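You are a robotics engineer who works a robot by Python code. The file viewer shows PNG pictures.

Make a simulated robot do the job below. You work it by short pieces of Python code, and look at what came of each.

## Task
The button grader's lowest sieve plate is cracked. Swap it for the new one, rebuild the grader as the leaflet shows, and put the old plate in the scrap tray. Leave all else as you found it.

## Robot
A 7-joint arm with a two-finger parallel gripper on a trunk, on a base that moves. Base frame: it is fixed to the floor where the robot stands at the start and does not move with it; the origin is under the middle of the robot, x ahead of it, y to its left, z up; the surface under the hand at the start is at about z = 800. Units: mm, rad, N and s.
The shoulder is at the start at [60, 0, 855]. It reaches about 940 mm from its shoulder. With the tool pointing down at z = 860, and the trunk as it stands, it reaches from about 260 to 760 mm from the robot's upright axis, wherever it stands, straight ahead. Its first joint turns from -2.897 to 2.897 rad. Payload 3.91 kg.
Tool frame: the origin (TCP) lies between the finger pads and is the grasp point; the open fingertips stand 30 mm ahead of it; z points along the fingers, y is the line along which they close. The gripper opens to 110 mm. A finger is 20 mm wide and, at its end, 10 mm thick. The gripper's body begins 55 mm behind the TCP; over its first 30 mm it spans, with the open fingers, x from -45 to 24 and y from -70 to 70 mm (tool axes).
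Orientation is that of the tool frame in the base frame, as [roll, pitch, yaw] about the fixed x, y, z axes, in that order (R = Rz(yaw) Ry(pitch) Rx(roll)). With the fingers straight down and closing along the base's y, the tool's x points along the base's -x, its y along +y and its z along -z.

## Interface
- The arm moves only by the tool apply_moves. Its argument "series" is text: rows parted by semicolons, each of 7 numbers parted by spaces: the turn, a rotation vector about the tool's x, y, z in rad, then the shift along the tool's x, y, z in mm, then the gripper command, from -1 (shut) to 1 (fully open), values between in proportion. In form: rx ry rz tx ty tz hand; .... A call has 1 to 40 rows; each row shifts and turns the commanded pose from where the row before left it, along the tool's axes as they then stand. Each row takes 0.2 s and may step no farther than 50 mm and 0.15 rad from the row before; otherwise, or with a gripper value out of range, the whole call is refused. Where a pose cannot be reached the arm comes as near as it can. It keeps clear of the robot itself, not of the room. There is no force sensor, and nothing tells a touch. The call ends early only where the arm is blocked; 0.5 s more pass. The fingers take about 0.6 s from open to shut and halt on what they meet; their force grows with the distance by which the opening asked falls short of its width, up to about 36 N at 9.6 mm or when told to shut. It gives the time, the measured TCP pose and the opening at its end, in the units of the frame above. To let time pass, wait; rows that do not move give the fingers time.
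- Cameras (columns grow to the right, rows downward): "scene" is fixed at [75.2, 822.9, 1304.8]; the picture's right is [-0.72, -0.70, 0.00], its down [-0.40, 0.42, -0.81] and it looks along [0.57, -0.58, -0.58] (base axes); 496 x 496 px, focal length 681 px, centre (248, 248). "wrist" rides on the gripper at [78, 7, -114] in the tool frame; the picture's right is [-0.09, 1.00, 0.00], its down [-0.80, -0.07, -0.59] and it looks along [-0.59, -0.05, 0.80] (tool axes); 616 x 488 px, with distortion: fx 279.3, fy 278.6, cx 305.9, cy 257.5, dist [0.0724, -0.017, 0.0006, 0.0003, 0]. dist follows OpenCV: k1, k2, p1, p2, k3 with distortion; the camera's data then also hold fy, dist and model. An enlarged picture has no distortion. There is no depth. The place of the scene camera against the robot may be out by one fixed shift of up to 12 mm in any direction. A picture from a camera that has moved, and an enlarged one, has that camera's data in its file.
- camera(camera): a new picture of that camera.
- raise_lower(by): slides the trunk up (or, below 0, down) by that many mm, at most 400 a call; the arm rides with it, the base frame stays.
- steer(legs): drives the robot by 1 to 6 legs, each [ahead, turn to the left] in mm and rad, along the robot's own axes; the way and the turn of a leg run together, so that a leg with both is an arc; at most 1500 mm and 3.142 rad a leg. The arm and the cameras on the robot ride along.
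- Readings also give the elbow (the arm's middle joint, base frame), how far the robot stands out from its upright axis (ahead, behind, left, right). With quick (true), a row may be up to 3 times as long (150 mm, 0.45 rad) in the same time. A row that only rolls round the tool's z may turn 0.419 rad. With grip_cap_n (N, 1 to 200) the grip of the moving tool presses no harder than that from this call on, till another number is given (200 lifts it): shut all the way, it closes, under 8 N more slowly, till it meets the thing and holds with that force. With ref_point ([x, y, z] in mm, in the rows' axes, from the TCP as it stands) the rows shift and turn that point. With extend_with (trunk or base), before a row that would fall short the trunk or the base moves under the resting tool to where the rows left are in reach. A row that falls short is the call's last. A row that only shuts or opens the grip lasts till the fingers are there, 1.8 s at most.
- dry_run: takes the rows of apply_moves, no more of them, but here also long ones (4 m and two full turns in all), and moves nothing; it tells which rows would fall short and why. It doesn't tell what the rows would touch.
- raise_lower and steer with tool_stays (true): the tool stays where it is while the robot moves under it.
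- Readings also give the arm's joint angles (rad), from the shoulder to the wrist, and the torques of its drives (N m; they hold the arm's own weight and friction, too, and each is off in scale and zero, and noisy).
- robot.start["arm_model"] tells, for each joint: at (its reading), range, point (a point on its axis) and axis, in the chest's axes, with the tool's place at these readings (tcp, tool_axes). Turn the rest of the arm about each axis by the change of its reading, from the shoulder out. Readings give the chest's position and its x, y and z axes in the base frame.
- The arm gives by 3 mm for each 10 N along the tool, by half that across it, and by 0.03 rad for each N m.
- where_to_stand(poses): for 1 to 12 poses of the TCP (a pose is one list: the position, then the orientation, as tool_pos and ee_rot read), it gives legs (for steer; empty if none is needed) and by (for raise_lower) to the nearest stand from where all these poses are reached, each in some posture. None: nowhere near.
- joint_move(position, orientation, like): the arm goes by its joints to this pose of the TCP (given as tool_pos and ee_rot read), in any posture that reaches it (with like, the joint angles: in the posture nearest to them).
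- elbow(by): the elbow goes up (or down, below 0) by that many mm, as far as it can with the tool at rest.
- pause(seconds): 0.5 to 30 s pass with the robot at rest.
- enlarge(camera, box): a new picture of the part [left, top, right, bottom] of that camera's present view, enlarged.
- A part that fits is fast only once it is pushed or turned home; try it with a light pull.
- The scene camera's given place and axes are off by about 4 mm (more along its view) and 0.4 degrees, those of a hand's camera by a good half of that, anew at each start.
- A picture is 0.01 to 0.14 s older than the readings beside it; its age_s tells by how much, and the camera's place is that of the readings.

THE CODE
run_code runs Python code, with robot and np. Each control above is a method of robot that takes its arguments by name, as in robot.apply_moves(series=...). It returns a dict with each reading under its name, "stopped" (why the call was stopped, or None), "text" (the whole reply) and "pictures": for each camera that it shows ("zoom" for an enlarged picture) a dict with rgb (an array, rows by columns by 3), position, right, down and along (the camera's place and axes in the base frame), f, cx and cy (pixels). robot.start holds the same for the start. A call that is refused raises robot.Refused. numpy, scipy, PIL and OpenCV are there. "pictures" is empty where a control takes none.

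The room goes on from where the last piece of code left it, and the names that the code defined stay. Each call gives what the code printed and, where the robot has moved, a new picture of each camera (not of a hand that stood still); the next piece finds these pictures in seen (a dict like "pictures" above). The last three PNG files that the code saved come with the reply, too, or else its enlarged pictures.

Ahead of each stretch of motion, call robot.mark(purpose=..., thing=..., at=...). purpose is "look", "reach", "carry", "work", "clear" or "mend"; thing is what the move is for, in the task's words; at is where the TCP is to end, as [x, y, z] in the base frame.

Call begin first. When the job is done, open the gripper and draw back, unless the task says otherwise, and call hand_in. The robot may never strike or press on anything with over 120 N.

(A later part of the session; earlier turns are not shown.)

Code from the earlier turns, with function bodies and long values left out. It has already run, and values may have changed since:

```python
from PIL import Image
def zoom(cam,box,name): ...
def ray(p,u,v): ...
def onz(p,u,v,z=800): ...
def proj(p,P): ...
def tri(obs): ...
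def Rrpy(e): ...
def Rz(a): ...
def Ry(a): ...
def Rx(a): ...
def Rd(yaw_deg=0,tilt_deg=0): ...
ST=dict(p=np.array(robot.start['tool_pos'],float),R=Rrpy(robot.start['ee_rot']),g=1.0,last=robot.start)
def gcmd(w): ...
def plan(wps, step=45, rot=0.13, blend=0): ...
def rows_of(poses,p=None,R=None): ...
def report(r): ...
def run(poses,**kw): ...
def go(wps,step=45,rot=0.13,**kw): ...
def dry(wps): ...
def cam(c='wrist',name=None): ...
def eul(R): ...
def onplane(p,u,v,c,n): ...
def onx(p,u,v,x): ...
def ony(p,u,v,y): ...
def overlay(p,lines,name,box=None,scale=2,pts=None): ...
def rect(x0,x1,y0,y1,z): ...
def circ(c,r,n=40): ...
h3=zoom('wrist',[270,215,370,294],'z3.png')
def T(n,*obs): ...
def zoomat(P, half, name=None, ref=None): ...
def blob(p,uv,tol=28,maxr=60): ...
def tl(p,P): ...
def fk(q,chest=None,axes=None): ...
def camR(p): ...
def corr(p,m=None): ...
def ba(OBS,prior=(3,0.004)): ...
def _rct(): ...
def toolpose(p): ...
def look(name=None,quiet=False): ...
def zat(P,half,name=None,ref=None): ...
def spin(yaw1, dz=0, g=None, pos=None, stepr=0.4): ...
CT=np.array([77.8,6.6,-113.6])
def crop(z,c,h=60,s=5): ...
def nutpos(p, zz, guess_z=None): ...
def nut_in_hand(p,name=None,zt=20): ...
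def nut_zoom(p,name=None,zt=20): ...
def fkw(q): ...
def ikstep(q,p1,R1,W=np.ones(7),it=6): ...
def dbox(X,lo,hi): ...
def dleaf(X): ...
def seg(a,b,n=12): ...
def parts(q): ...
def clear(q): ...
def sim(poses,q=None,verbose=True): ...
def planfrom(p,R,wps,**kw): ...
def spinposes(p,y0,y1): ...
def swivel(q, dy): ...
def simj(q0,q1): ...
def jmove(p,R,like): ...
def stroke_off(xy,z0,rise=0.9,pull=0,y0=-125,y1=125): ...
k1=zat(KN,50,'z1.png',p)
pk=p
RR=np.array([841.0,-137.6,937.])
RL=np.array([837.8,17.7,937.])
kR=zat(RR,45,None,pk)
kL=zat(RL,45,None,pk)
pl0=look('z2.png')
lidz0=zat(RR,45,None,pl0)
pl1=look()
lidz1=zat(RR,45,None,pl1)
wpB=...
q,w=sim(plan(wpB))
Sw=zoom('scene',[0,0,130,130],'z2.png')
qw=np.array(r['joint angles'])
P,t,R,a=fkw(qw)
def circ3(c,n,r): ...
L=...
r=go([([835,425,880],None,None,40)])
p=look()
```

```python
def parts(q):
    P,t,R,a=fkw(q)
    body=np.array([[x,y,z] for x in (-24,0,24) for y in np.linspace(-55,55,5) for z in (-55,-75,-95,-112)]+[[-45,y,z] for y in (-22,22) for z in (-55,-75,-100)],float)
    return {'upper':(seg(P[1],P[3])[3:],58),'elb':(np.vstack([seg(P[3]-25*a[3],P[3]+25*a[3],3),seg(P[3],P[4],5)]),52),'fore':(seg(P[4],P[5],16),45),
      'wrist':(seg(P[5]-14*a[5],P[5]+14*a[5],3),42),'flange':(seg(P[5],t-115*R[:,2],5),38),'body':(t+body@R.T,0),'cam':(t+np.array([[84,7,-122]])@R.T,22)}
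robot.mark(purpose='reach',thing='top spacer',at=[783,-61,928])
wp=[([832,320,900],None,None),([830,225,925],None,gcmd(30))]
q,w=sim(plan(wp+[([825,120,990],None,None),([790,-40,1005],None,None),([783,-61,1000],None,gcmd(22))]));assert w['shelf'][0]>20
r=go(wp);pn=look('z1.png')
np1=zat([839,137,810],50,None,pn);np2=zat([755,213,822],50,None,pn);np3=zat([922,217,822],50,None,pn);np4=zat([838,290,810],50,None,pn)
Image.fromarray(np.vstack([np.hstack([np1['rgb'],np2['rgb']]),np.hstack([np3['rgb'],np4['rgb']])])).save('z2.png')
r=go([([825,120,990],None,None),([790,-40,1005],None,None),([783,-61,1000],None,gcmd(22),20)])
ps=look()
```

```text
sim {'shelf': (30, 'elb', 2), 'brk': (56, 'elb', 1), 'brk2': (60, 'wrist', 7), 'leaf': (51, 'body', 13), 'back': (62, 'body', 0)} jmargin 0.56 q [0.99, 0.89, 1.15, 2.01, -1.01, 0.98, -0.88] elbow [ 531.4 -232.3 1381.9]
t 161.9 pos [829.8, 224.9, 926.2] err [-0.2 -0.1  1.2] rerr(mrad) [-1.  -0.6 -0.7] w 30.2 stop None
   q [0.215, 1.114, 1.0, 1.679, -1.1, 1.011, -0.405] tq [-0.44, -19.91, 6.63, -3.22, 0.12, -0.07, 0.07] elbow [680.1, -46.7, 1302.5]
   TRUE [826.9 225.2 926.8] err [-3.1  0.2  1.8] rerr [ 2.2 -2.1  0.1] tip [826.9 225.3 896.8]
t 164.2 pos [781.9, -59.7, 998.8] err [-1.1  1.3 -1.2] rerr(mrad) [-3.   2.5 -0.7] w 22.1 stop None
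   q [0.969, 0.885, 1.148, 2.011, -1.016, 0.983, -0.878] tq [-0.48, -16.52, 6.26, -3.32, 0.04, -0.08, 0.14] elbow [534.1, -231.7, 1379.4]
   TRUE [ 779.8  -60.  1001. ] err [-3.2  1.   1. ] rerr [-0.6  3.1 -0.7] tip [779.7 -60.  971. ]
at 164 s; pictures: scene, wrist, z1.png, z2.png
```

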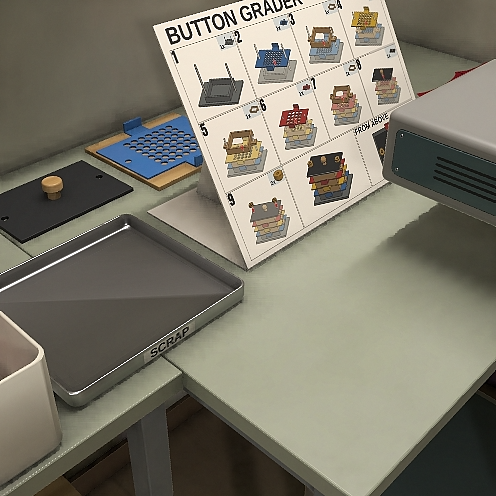

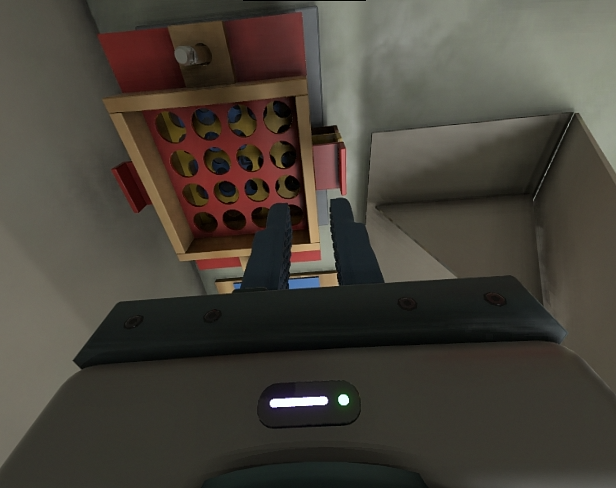

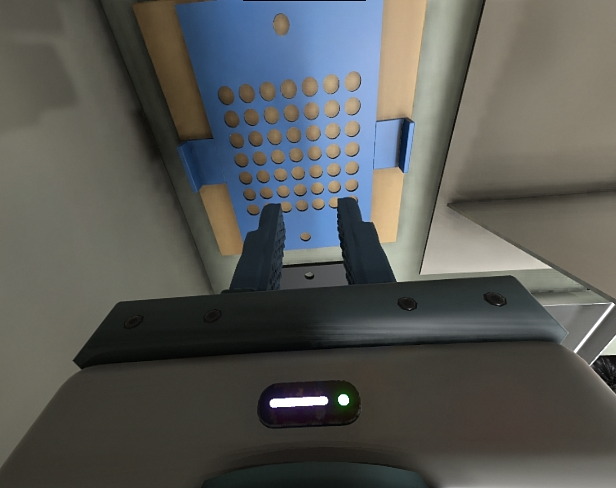

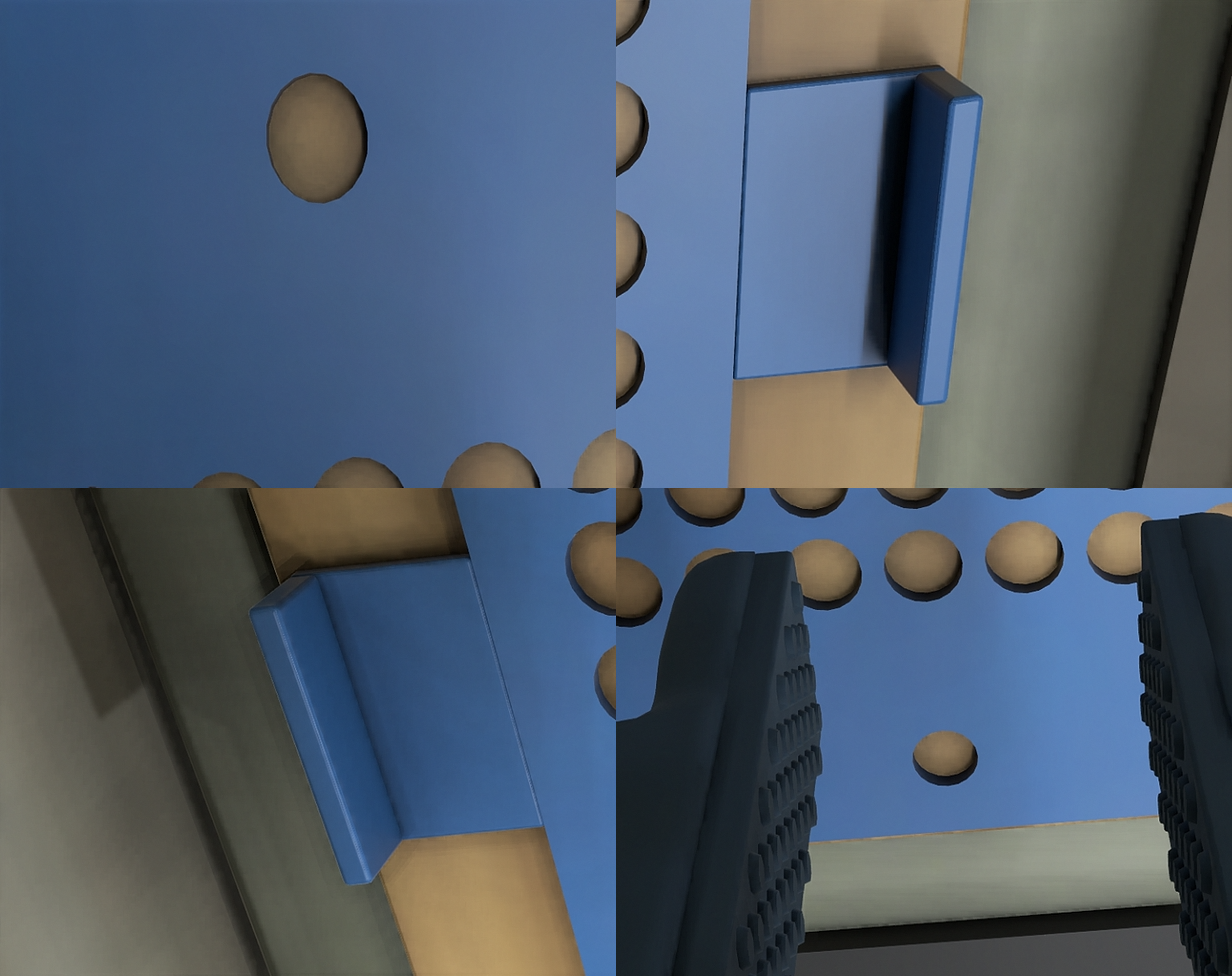

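```python
s1=zoom('wrist',[90,0,370,222],'z1.png');s2=zoom('wrist',[165,170,345,312],'z2.png')
for z in (s1,s2): z['tp'],z['tR']=toolpose(z)
s3=zat([841,-137.6,915],40,'z3.png',ps)
print('new plate holes',[T('h',(corr(h3),300,204),(corr(np1),317,138))],onz(corr(np4),329,270,812),onz(corr(np1),317,138,812))
T('lip a',(corr(h3),536,328),(corr(np2),366,99));T('lip b',(corr(h3),539,404),(corr(np2),331,402));T('tab root',(corr(h3),473,314),(corr(np2),133,91))
```

```text
(488, 616, 3)
(488, 616, 3)
h [839.8 138.5 809.4] [0.8 0.8]
new plate holes [array([839.8, 138.5, 809.4])] [835.  293.1 812. ] [838.8 138.5 812. ]
lip a [752.3 197.  820.4] [1.7 1.7]
lip b [751.9 231.1 825.4] [0.8 0.8]
tab root [775.8 197.3 808.3] [0.8 0.8]
at 164 s; pictures: z1.png, z2.png, z3.png
```

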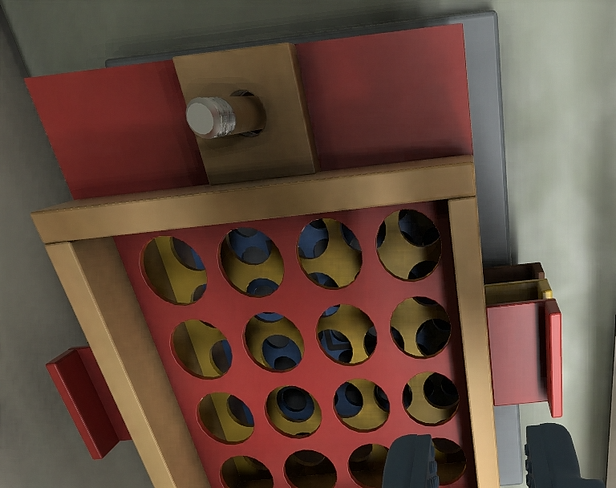

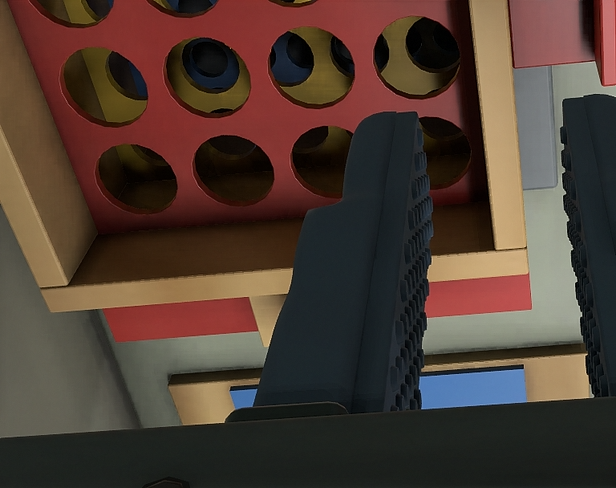

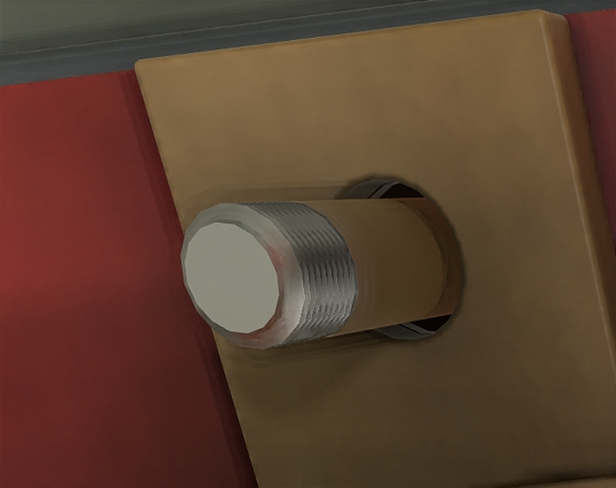

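```python
c1_=corr(s1);c2_=corr(s2);c3_=corr(s3)
for z in (914,916,918):
    print(z,[onz(c1_,*uv,z) for uv in [(473,156),(31,213),(449,198),(476,196)]],[onz(c2_,*uv,z) for uv in [(527,273),(49,311),(496,251),(526,248)]])
print('red',[onz(c1_,*uv,891) for uv in [(463,24),(25,78)]],onz(c2_,531,309,891),onz(c2_,116,342,891))
print('rod top',onz(c3_,231,277,937),ony(c3_,231,277,-137.6),onx(c3_,231,277,841))
print('hole',onx(c3_,398,258,841))
for z in (900,902,904): print(z,onz(c3_,398,177,z),onz(c3_,410,341,z),onz(c3_,465,258,z),onz(c3_,136,62,z),onz(c3_,543,12,z))
print('lip',[onz(c1_,*uv,905) for uv in [(550,315),(561,315),(562,415),(551,416)]])
```

```text
914 [array([ 777.3, -122.6,  914. ]), array([ 902.4, -118. ,  914. ]), array([ 784.6, -113.2,  914. ]), array([ 777.1, -113.2,  914. ])] [array([774.6,   3.9, 914. ]), array([900.1,   7.2, 914. ]), array([782.1,  -3.3, 914. ]), array([774.6,  -3.7, 914. ])]
916 [array([ 777.3, -122.8,  916. ]), array([ 901.2, -118.2,  916. ]), array([ 784.5, -113.5,  916. ]), array([ 777.1, -113.4,  916. ])] [array([774.7,   2.5, 916. ]), array([898.9,   5.7, 916. ]), array([782. ,  -4.7, 916. ]), array([774.6,  -5. , 916. ])]
918 [array([ 777.3, -122.9,  918. ]), array([ 899.9, -118.4,  918. ]), array([ 784.5, -113.7,  918. ]), array([ 777.1, -113.7,  918. ])] [array([774.7,   1.1, 918. ]), array([897.6,   4.3, 918. ]), array([782.,  -6., 918.]), array([774.6,  -6.4, 918. ])]
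red [array([ 777.9, -151.3,  891. ]), array([ 902.1, -148.6,  891. ])] [773.8  33.  891. ] [898.2  36.6 891. ]
rod top [ 839.6 -136.2  937. ] [ 768.1 -137.6 1137.9] [ 841.  -136.1  932.9]
hole [ 841.  -136.1  893.8]
900 [ 837.7 -141.2  900. ] [ 839.8 -130.7  900. ] [ 833.9 -135.8  900. ] [ 855.5 -149.5  900. ] [ 824.1 -150.2  900. ]
902 [ 837.2 -141.2  902. ] [ 839.2 -130.8  902. ] [ 833.4 -135.8  902. ] [ 854.8 -149.4  902. ] [ 823.7 -150.   902. ]
904 [ 836.6 -141.1  904. ] [ 838.6 -130.9  904. ] [ 832.8 -135.8  904. ] [ 854.  -149.3  904. ] [ 823.2 -149.9  904. ]
lip [array([755.7, -77. , 905. ]), array([752.1, -76.8, 905. ]), array([751.4, -42.3, 905. ]), array([755.2, -42.2, 905. ])]
at 164 s; pictures: none, as the robot has not moved
```

```python
YG=91.2
def ztool(p,Pt,half=45,name=None): return zat(p['tp']+p['tR']@np.array(Pt,float),half,name,p)
r=go([([781.7,-61.3,960],Rd(YG),gcmd(18),22),([781.7,-61.3,926.5],None,None,12)])
p=look();za=ztool(p,[0,0,12],55)
r=go([(None,None,-1)])
p=look('z2.png');zb=ztool(p,[0,0,12],55);SP3=dict(p=ST['p'].copy(),pic=p)
Image.fromarray(np.hstack([za['rgb'],zb['rgb']])).save('z1.png')
```

```text
t 165.7 pos [782.7, -61.1, 925.5] err [ 1.   0.2 -1. ] rerr(mrad) [-3.   2.5 -4.2] w 18.1 stop None
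   q [0.883, 0.991, 1.004, 2.016, -1.168, 0.876, -0.782] tq [-0.52, -17.09, 6.08, -2.64, 0.01, -0.16, 0.1] elbow [564.8, -234.7, 1344.2]
   TRUE [781.6 -59.7 926.5] err [-0.1  1.6 -0. ] rerr [-2.7  2.2 -2.6] tip [781.5 -59.8 896.5]
t 166.3 pos [782.9, -61.0, 925.5] err [ 1.2  0.3 -1. ] rerr(mrad) [-3.   2.5 -3.2] w 7.0 stop None
   q [0.883, 0.991, 1.004, 2.016, -1.169, 0.876, -0.782] tq [-0.14, -17.15, 6.08, -2.47, 0.09, -0.1, 0.07] elbow [564.8, -234.7, 1344.2]
   TRUE [781.9 -59.6 926.5] err [ 0.2  1.7 -0. ] rerr [-2.9  1.7 -2.3] tip [781.8 -59.7 896.5]
at 166 s; pictures: scene, wrist, z2.png, z1.png
```

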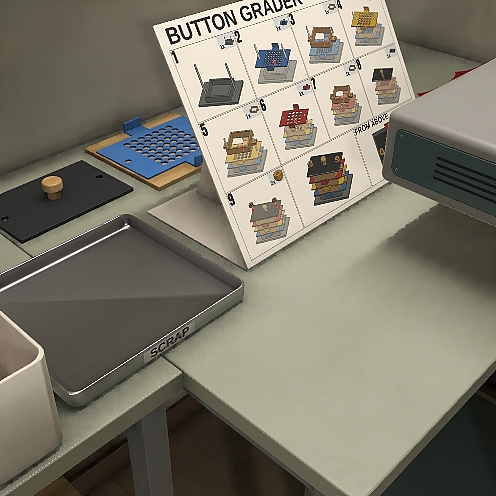

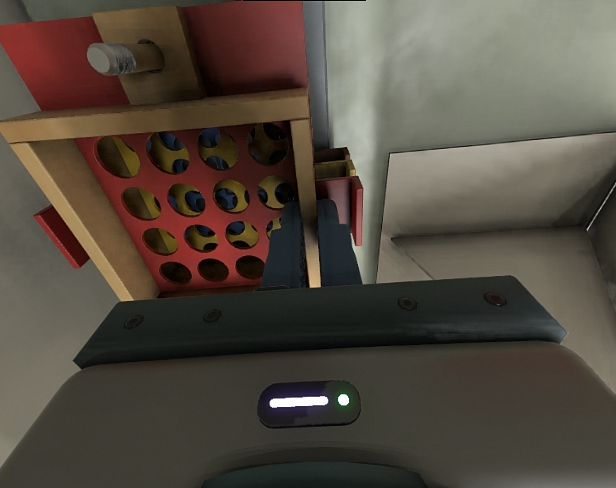

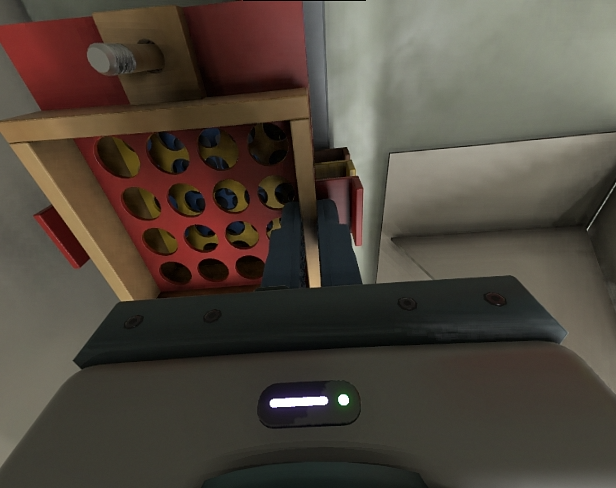

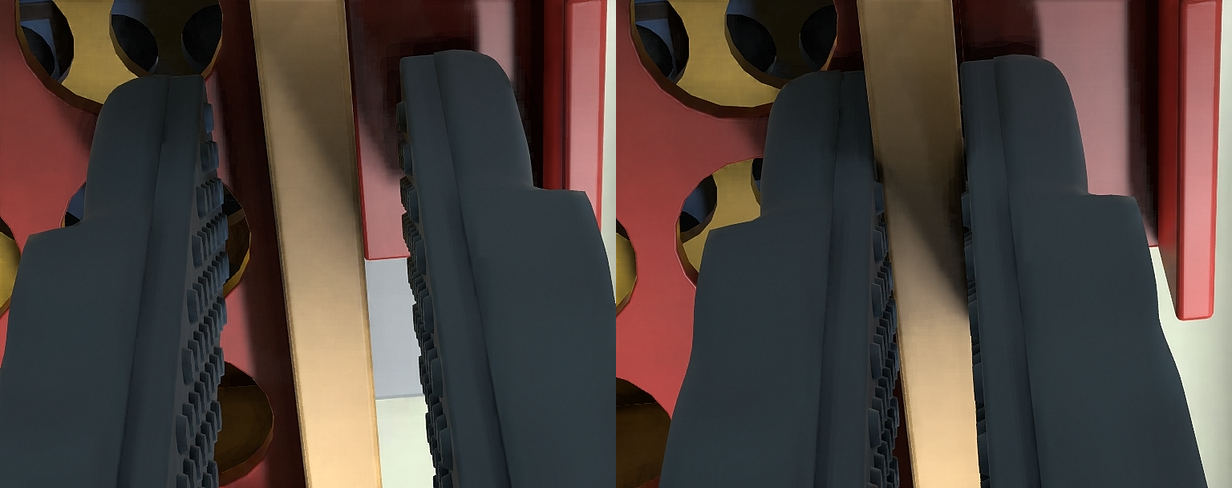

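```python
SP3['z']=zat([841,-137.6,915],45,None,p)
robot.mark(purpose='carry',thing='top spacer',at=[742,-372,835])
r=go([([781.7,-61.3,985],None,None,8)])
p=look();SP3['up']=p;SP3['zup']=zat([841,-137.6,950],45,None,p)
Image.fromarray(np.hstack([SP3['z']['rgb'],SP3['zup']['rgb']])).save('z1.png')
Image.fromarray((0.5*p['rgb']+0.5*SP3['pic']['rgb']).astype(np.uint8)).resize((1232,976),Image.BICUBIC).save('z2.png')
```

```text
t 168.3 pos [781.0, -61.4, 985.9] err [-0.7 -0.1  0.9] rerr(mrad) [-3.1  4.5 -3.2] w 7.0 stop None
   q [0.955, 0.901, 1.121, 2.018, -1.04, 0.96, -0.862] tq [0.33, -17.08, 6.7, -3.67, 0.08, -0.1, 0.05] elbow [537.5, -231.3, 1377.0]
   TRUE [780.3 -61.  985.8] err [-1.4  0.3  0.8] rerr [-0.8  3.5 -2.3] tip [780.2 -61.  955.8]
at 168 s; pictures: scene, wrist, z1.png, z2.png
```

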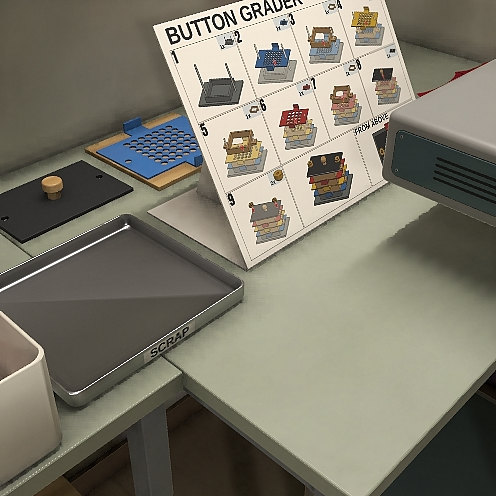

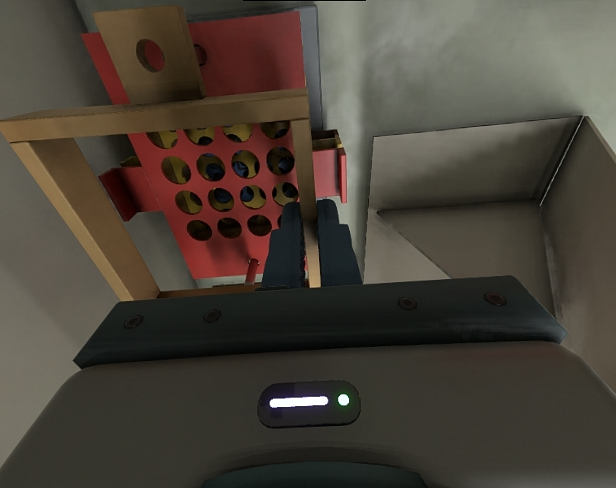

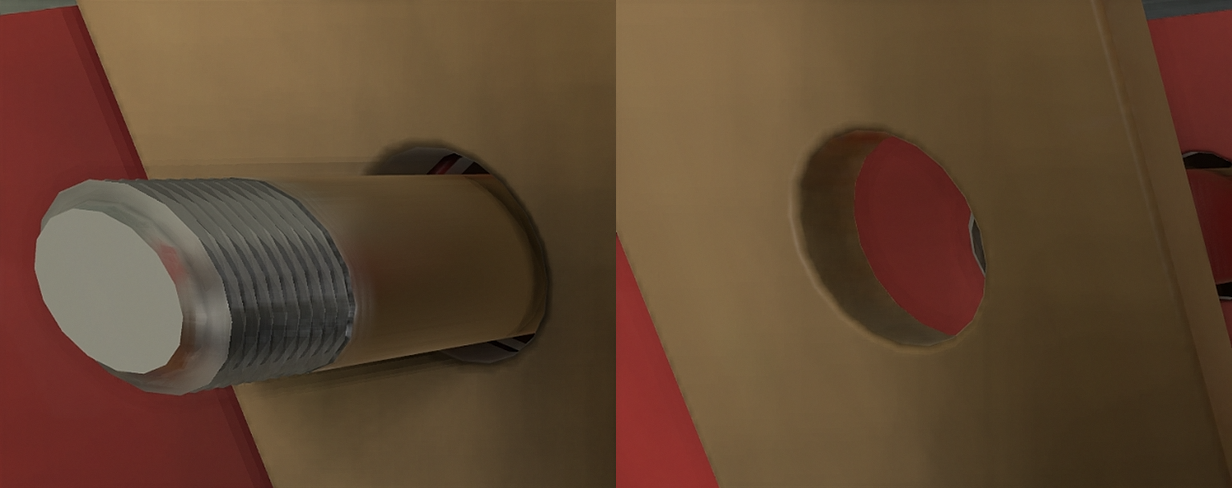

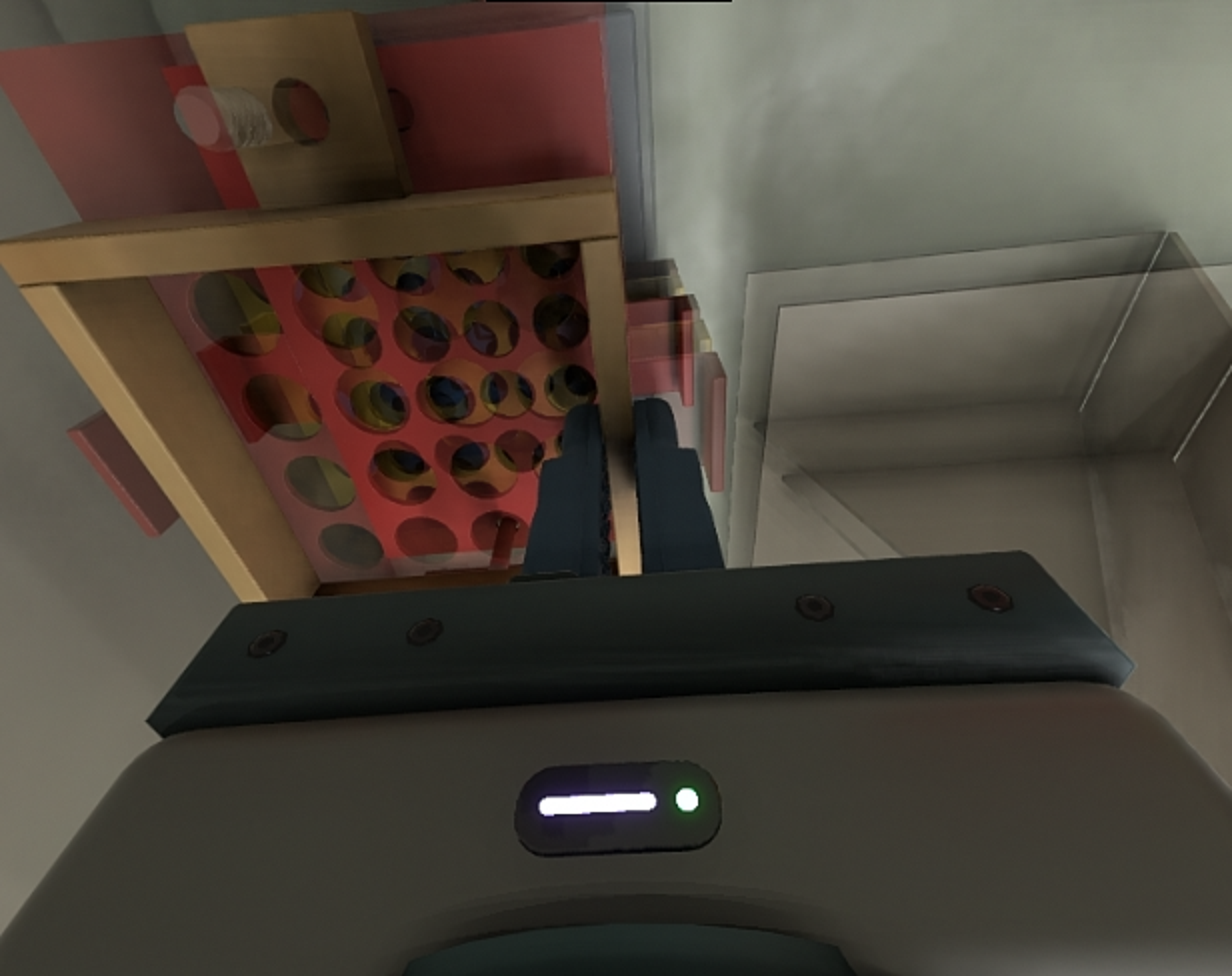

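```python
OFF=np.array([-40.,-311.])   # stack place minus grader place
def to_stack(p0,zset,zup):
    x,y=p0[0]+OFF[0],p0[1]+OFF[1]
    return [([p0[0]-12,p0[1]-195,zup],None,None),([x+3,y+22,max(zset+45,zup-70)],None,None),([x,y,zset+14],None,None,25),([x,y,zset],None,None,5)]
wp=to_stack(SP3['p'],835.3,985)
q,w=sim(plan(wp));assert min(v[0] for v in w.values())>12
r=go(wp);assert r['width']>5
p=look();SP3['park']=ST['p'].copy();SP3['parkpic']=p
robot.mark(purpose='clear',thing='top spacer',at=list(ST['p']+[0,0,40]))
r=go([(None,None,gcmd(18))])
r=go([(ST['p']+[0,0,40],None,None,20)])
p=look();SP3['after']=p
```

```text
sim {'leaf': (48, 'body', 0), 'side': (30, 'cam', 13)} jmargin 0.57 q [1.33, 1.28, 0.9, 1.59, -1.22, 0.92, -1.54] elbow [ 453.  -351.  1240.7]
t 171.5 pos [738.5, -371.9, 835.1] err [-3.2  0.4 -0.2] rerr(mrad) [-3.1  4.5 -3.2] w 7.0 stop None
   q [1.319, 1.278, 0.901, 1.604, -1.229, 0.925, -1.527] tq [-0.19, -22.41, 7.02, -2.22, 0.1, -0.11, 0.07] elbow [453.7, -352.7, 1240.2]
   TRUE [ 737.7 -371.   835.9] err [-4.   1.3  0.6] rerr [-0.8  3.8 -3.1] tip [ 737.6 -371.   805.9]
t 172.0 pos [738.3, -371.9, 835.2] err [-3.4  0.4 -0.1] rerr(mrad) [-3.1  4.5 -3.2] w 18.0 stop None
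   q [1.319, 1.278, 0.901, 1.604, -1.229, 0.927, -1.527] tq [0.06, -21.9, 6.78, -1.89, 0.02, -0.24, 0.09] elbow [453.7, -352.7, 1240.2]
t 173.0 pos [737.6, -370.9, 876.1] err [-4.1  1.4  0.8] rerr(mrad) [-3.1  4.5 -4.2] w 18.0 stop None
   q [1.351, 1.218, 0.956, 1.637, -1.19, 0.977, -1.538] tq [-0.65, -21.3, 7.27, -2.68, 0.12, -0.07, 0.1] elbow [440.2, -350.7, 1268.4]
   TRUE [ 736.7 -370.3  875.7] err [-5.   2.   0.4] rerr [-0.6  3.2 -3.4] tip [ 736.6 -370.3  845.7]
at 173 s; pictures: scene, wrist
```

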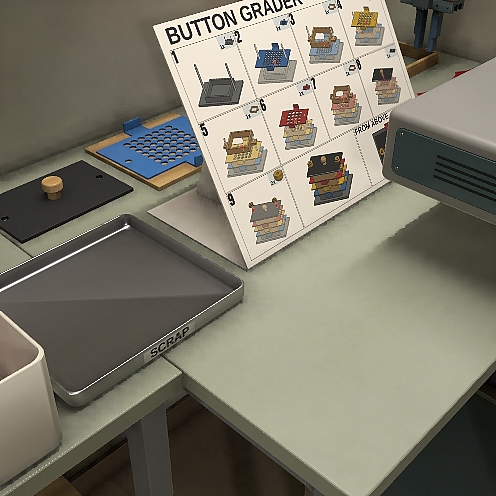

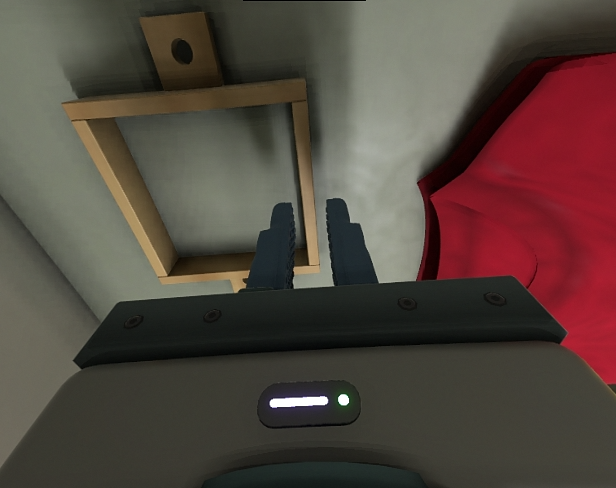

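```python
robot.mark(purpose='reach',thing='red sieve plate',at=[755,-62,922.5])
wp=[([742,-300,950],None,gcmd(14)),([754,-110,975],None,None),([755.5,-61.8,955],None,None,18)]
q,w=sim(plan(wp+[([755.5,-61.8,922.5],None,None)]));assert min(v[0] for v in w.values())>12
r=go(wp);p=look();z=zat([755,-62,905],45,'z1.png',p);rd0=z
zr=zat([841,-137.6,915],45,'z2.png',p);prd=p
```

```text
sim {'leaf': (23, 'body', 8), 'side': (54, 'cam', 0)} jmargin 0.46 q [0.95, 0.98, 1.01, 2.11, -1.22, 0.85, -0.73] elbow [ 551.4 -243.8 1349.2]
t 175.6 pos [755.6, -62.8, 955.8] err [ 0.1 -1.   0.8] rerr(mrad) [-5.   2.5 -4.2] w 14.6 stop None
   q [0.972, 0.922, 1.082, 2.107, -1.134, 0.894, -0.784] tq [0.37, -15.73, 6.17, -2.86, 0.13, -0.2, 0.05] elbow [537.4, -241.1, 1368.7]
   TRUE [753.5 -63.3 955.4] err [-2.  -1.5  0.4] rerr [-3.3  2.9 -4. ] tip [753.4 -63.4 925.4]
at 176 s; pictures: scene, wrist, z1.png, z2.png
```

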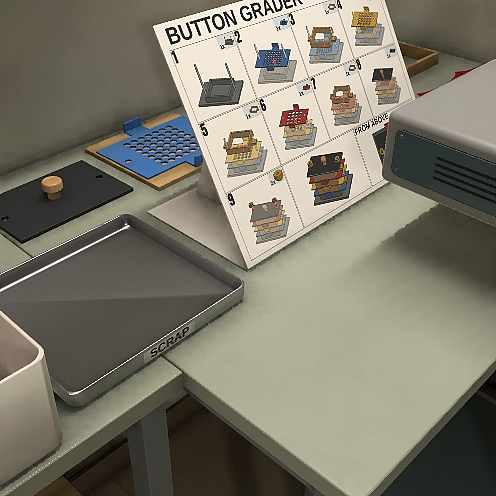

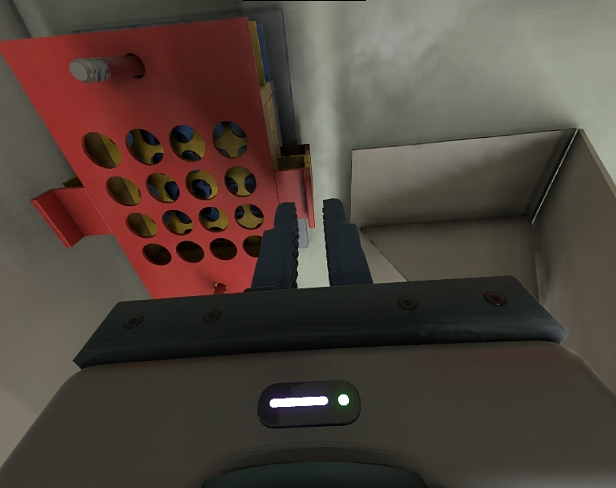

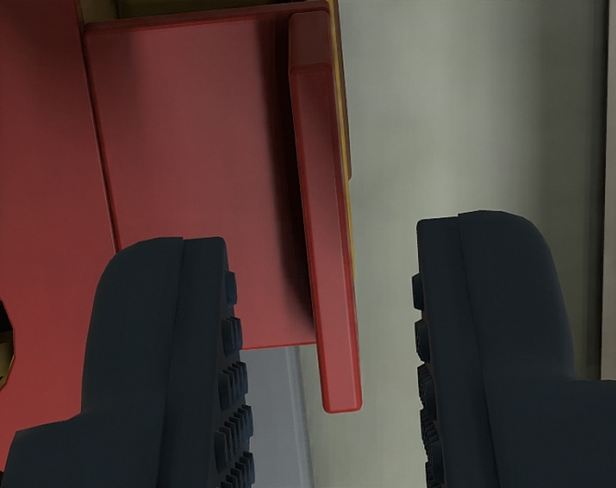

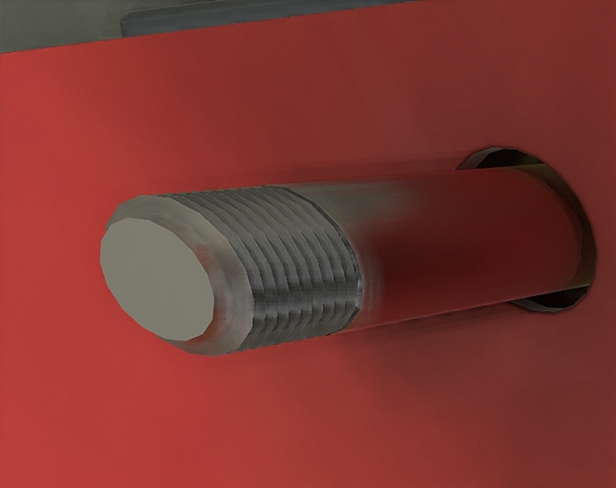

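```python
c_=corr(rd0)
for zz in (905,907):
    L=np.array([onz(c_,*uv,zz) for uv in [(289,68),(333,64),(361,411),(324,413)]]);print(zz,L-rd0['tp'],L.mean(0)-rd0['tp'])
F=np.array([onz(c_,*uv,891) for uv in [(85,26),(290,11),(315,343)]]);print(F-rd0['tp'])
c_=corr(zr);A=onz(c_,157,277,937);print('rod top',A,'hole',onx(c_,522,229,A[0]))
T('lipA',(corr(rd0),333,64),(corr(s1),561,315));T('lipB',(corr(rd0),361,411),(corr(s1),562,415))
```

```text
905 [[  2.2 -15.9 -50.4]
 [ -1.7 -16.  -50.4]
 [ -2.4  19.6 -50.4]
 [  1.3  19.5 -50.4]] [ -0.1   1.8 -50.4]
907 [[  2.1 -16.7 -48.4]
 [ -1.8 -16.7 -48.4]
 [ -2.4  18.4 -48.4]
 [  1.3  18.4 -48.4]] [ -0.2   0.8 -48.4]
[[ 21.7 -16.2 -64.4]
 [  2.1 -16.2 -64.4]
 [  2.1  19.2 -64.4]]
rod top [ 837.1 -137.2  937. ] hole [ 837.1 -137.1  893.9]
lipA [751.4 -74.3 893.9] [0.9 0.9]
lipB [750.9 -39.8 898.9] [0.4 0.4]
at 176 s; pictures: none, as the robot has not moved
```

```python
r=go([([755.5,-60.6,923],None,None,9)])
p=look();za=ztool(p,[0,0,20],45)
r=go([(None,None,-1)])
p=look();zb=ztool(p,[0,0,20],45);RED=dict(p=ST['p'].copy(),pic=p,z=zat([841,-137.6,905],45,None,p))
robot.mark(purpose='carry',thing='red sieve plate',at=[715,-372,860])
r=go([(ST['p']+[0,0,14],None,None,5)])
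p2=look()
Image.fromarray(np.hstack([za['rgb'],zb['rgb']])).save('z1.png')
Image.fromarray((0.5*p['rgb']+0.5*p2['rgb']).astype(np.uint8)).resize((1232,976),Image.BICUBIC).save('z2.png')
```

```text
t 176.9 pos [754.9, -60.3, 922.3] err [-0.6  0.3 -0.7] rerr(mrad) [-3.   2.5 -4.2] w 14.6 stop None
   q [0.918, 0.967, 1.002, 2.11, -1.213, 0.836, -0.724] tq [0.18, -17.09, 6.06, -2.36, 0.11, -0.11, 0.04] elbow [552.2, -242.0, 1353.0]
   TRUE [753.2 -60.  921.8] err [-2.3  0.6 -1.2] rerr [-1.4  2.  -3.2] tip [753.1 -60.  891.8]
t 177.4 pos [755.1, -60.6, 922.5] err [-0.4  0.  -0.5] rerr(mrad) [-3.   2.5 -3.2] w 3.4 stop None
   q [0.918, 0.967, 1.002, 2.11, -1.213, 0.836, -0.726] tq [-0.07, -16.7, 5.81, -2.27, 0.05, -0.06, 0.09] elbow [552.2, -242.0, 1353.0]
   TRUE [753.5 -60.2 922. ] err [-2.   0.4 -1. ] rerr [-1.5  1.3 -1.9] tip [753.4 -60.2 892. ]
t 178.5 pos [754.9, -61.2, 936.8] err [-0.6 -0.6 -0.2] rerr(mrad) [ 0.9  5.6 -1.1] w 3.4 stop None
   q [0.946, 0.953, 1.044, 2.112, -1.182, 0.867, -0.749] tq [-0.46, -16.97, 6.33, -1.75, 0.33, 0.06, 0.18] elbow [547.6, -241.3, 1358.1]
   TRUE [753.8 -60.  936.8] err [-1.7  0.6 -0.2] rerr [-1.3  3.  -0.3] tip [753.7 -60.1 906.8]
at 178 s; pictures: scene, wrist, z1.png, z2.png
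```

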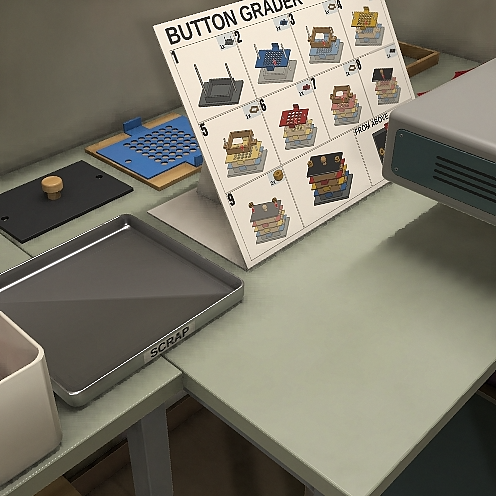

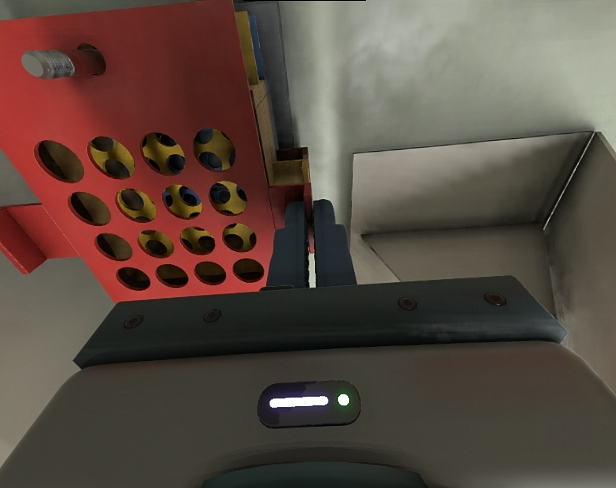

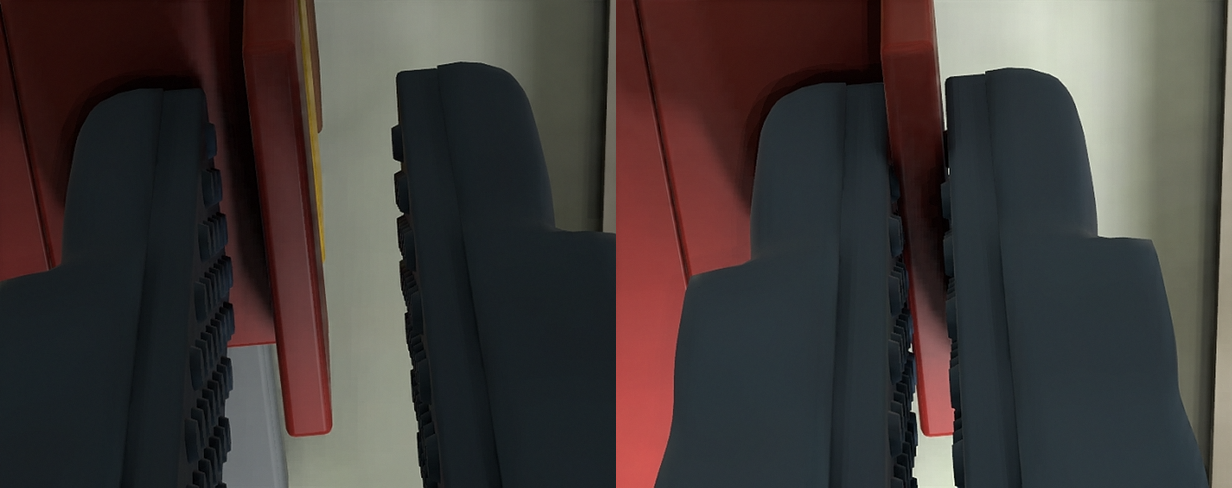

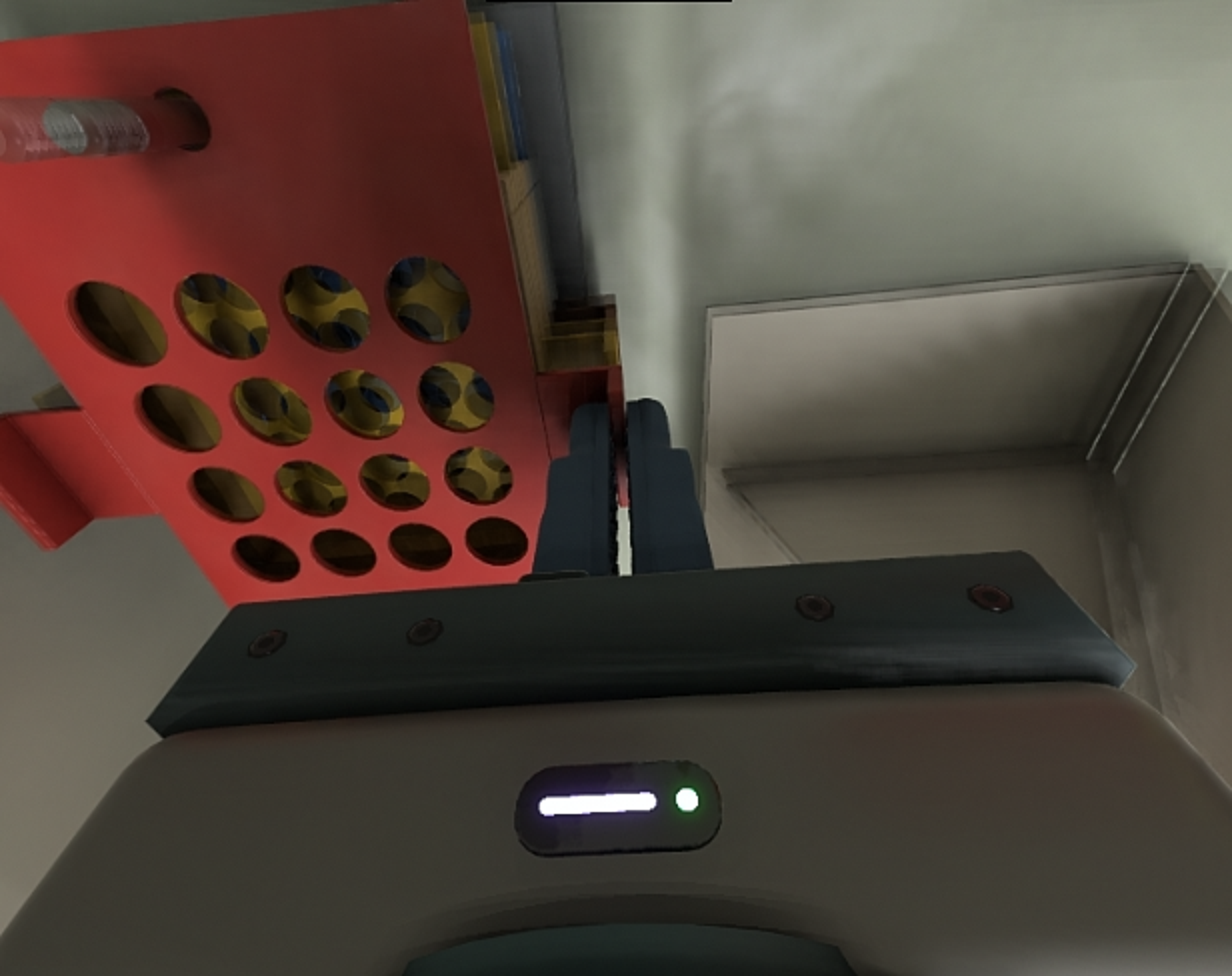

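```python
r=go([([755.5,-60.2,985],None,None,8)]);assert r['width']>2.5
p=look();RED['up']=p;RED['zup']=zat([841,-137.6,953],45,'z1.png',p)
wp=to_stack(RED['p'],923-891+828+0.2,985)
q,w=sim(plan(wp));assert min(v[0] for v in w.values())>12
r=go(wp[:-1]);assert r['width']>2.5
p=look()
```

```text
t 180.3 pos [753.9, -59.6, 984.6] err [-1.6  0.6 -0.4] rerr(mrad) [-3.1  4.5 -5.2] w 3.4 stop None
   q [1.002, 0.873, 1.14, 2.108, -1.058, 0.929, -0.824] tq [0.39, -16.34, 6.71, -3.31, 0.08, -0.13, 0.05] elbow [521.2, -236.6, 1389.8]
   TRUE [752.2 -59.6 984.1] err [-3.3  0.6 -0.9] rerr [-0.3  5.2 -5.1] tip [752.  -59.6 954.1]
  sim {'leaf': (23, 'body', 0), 'side': (30, 'cam', 9)} jmargin 0.48 q [1.4, 1.22, 0.93, 1.69, -1.22, 0.93, -1.53] elbow [ 425.8 -352.6 1264.3]
t 182.8 pos [713.7, -371.9, 875.0] err [-1.8 -0.3  0.8] rerr(mrad) [-2.   1.6 -2.1] w 3.4 stop None
   q [1.407, 1.197, 0.956, 1.71, -1.213, 0.949, -1.529] tq [-0.34, -21.43, 7.39, -2.28, -0.04, -0.33, 0.12] elbow [423.4, -350.1, 1272.1]
   TRUE [ 712.8 -371.4  873.8] err [-2.7  0.2 -0.4] rerr [-1.   1.4 -1.2] tip [ 712.8 -371.4  843.8]
at 183 s; pictures: scene, wrist, z1.png
```

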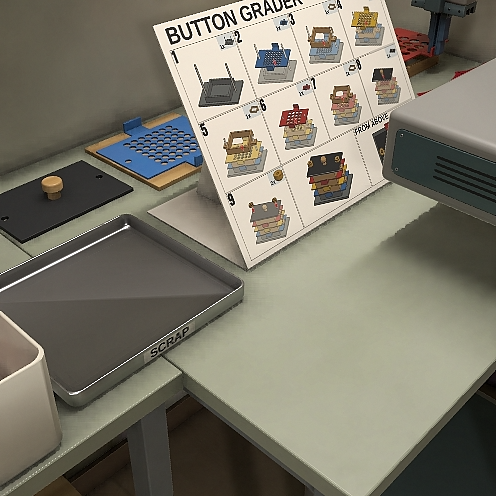

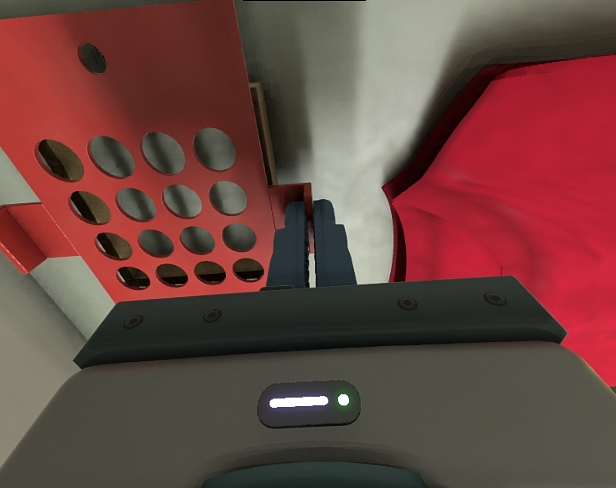

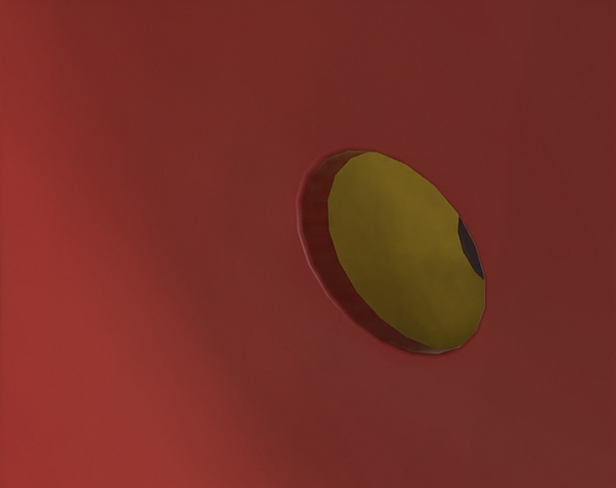

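```python
r=go([([715.0,-371.6,859.3],None,None,5)])
p=look();RED['park']=ST['p'].copy();RED['parkpic']=p
robot.mark(purpose='clear',thing='red sieve plate',at=list(ST['p']+[0,0,30]))
r=go([(None,None,gcmd(14))])
r=go([(ST['p']+[0,0,30],None,None,15)])
p=look('z1.png');RED['after']=p
robot.mark(purpose='reach',thing='second spacer',at=[781.7,-61,898.5])
wp=[([735,-300,945],None,gcmd(18)),([775,-110,965],None,None),([781.7,-61.0,935],None,None,18)]
q,w=sim(plan(wp+[([781.7,-61.3,898],None,None)]));assert min(v[0] for v in w.values())>12
r=go(wp);p=look();z=ztool(p,[0,0,45],60,'z2.png')
```

```text
t 183.6 pos [712.9, -370.2, 860.1] err [-2.1  1.4  0.8] rerr(mrad) [-2.  -0.4 -2.1] w 3.4 stop None
   q [1.395, 1.216, 0.934, 1.705, -1.23, 0.929, -1.518] tq [0.0, -21.67, 7.42, -2.06, -0.03, -0.32, 0.13] elbow [425.3, -356.4, 1264.8]
   TRUE [ 713.4 -370.4  859.3] err [-1.6  1.2  0. ] rerr [-1.4 -1.8 -1.8] tip [ 713.5 -370.5  829.3]
t 184.2 pos [712.9, -370.3, 860.3] err [-2.1  1.3  1. ] rerr(mrad) [-2.   1.6 -2.1] w 14.1 stop None
   q [1.395, 1.216, 0.934, 1.703, -1.229, 0.929, -1.518] tq [0.17, -21.12, 7.12, -1.93, -0.03, -0.24, 0.13] elbow [424.6, -352.4, 1264.6]
t 185.1 pos [714.3, -372.4, 891.2] err [-0.7 -0.8  1.9] rerr(mrad) [-2.  -0.4 -2.1] w 14.1 stop None
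   q [1.414, 1.164, 0.965, 1.721, -1.18, 0.956, -1.543] tq [0.16, -20.25, 7.11, -2.56, 0.12, -0.08, 0.06] elbow [417.5, -351.3, 1284.8]
   TRUE [ 711.8 -370.7  888.8] err [-3.2  0.9 -0.5] rerr [-3.3  0.1 -2. ] tip [ 711.8 -370.8  858.8]
  sim {'leaf': (46, 'body', 9), 'side': (54, 'cam', 0)} jmargin 0.55 q [0.88, 1.05, 0.96, 2.01, -1.24, 0.85, -0.75] elbow [ 574.8 -240.1 1324.8]
t 187.9 pos [779.6, -61.8, 935.7] err [-2.1 -0.8  0.7] rerr(mrad) [-2.   1.6 -2.1] w 18.5 stop None
   q [0.913, 0.995, 1.045, 2.026, -1.175, 0.908, -0.78] tq [0.17, -17.37, 6.73, -2.29, 0.03, -0.22, 0.06] elbow [560.1, -240.3, 1343.5]
   TRUE [778.9 -62.  935.7] err [-2.8 -1.   0.7] rerr [-2.3  1.4 -3.4] tip [778.8 -62.  905.7]
at 188 s; pictures: scene, wrist, z1.png, z2.png
```

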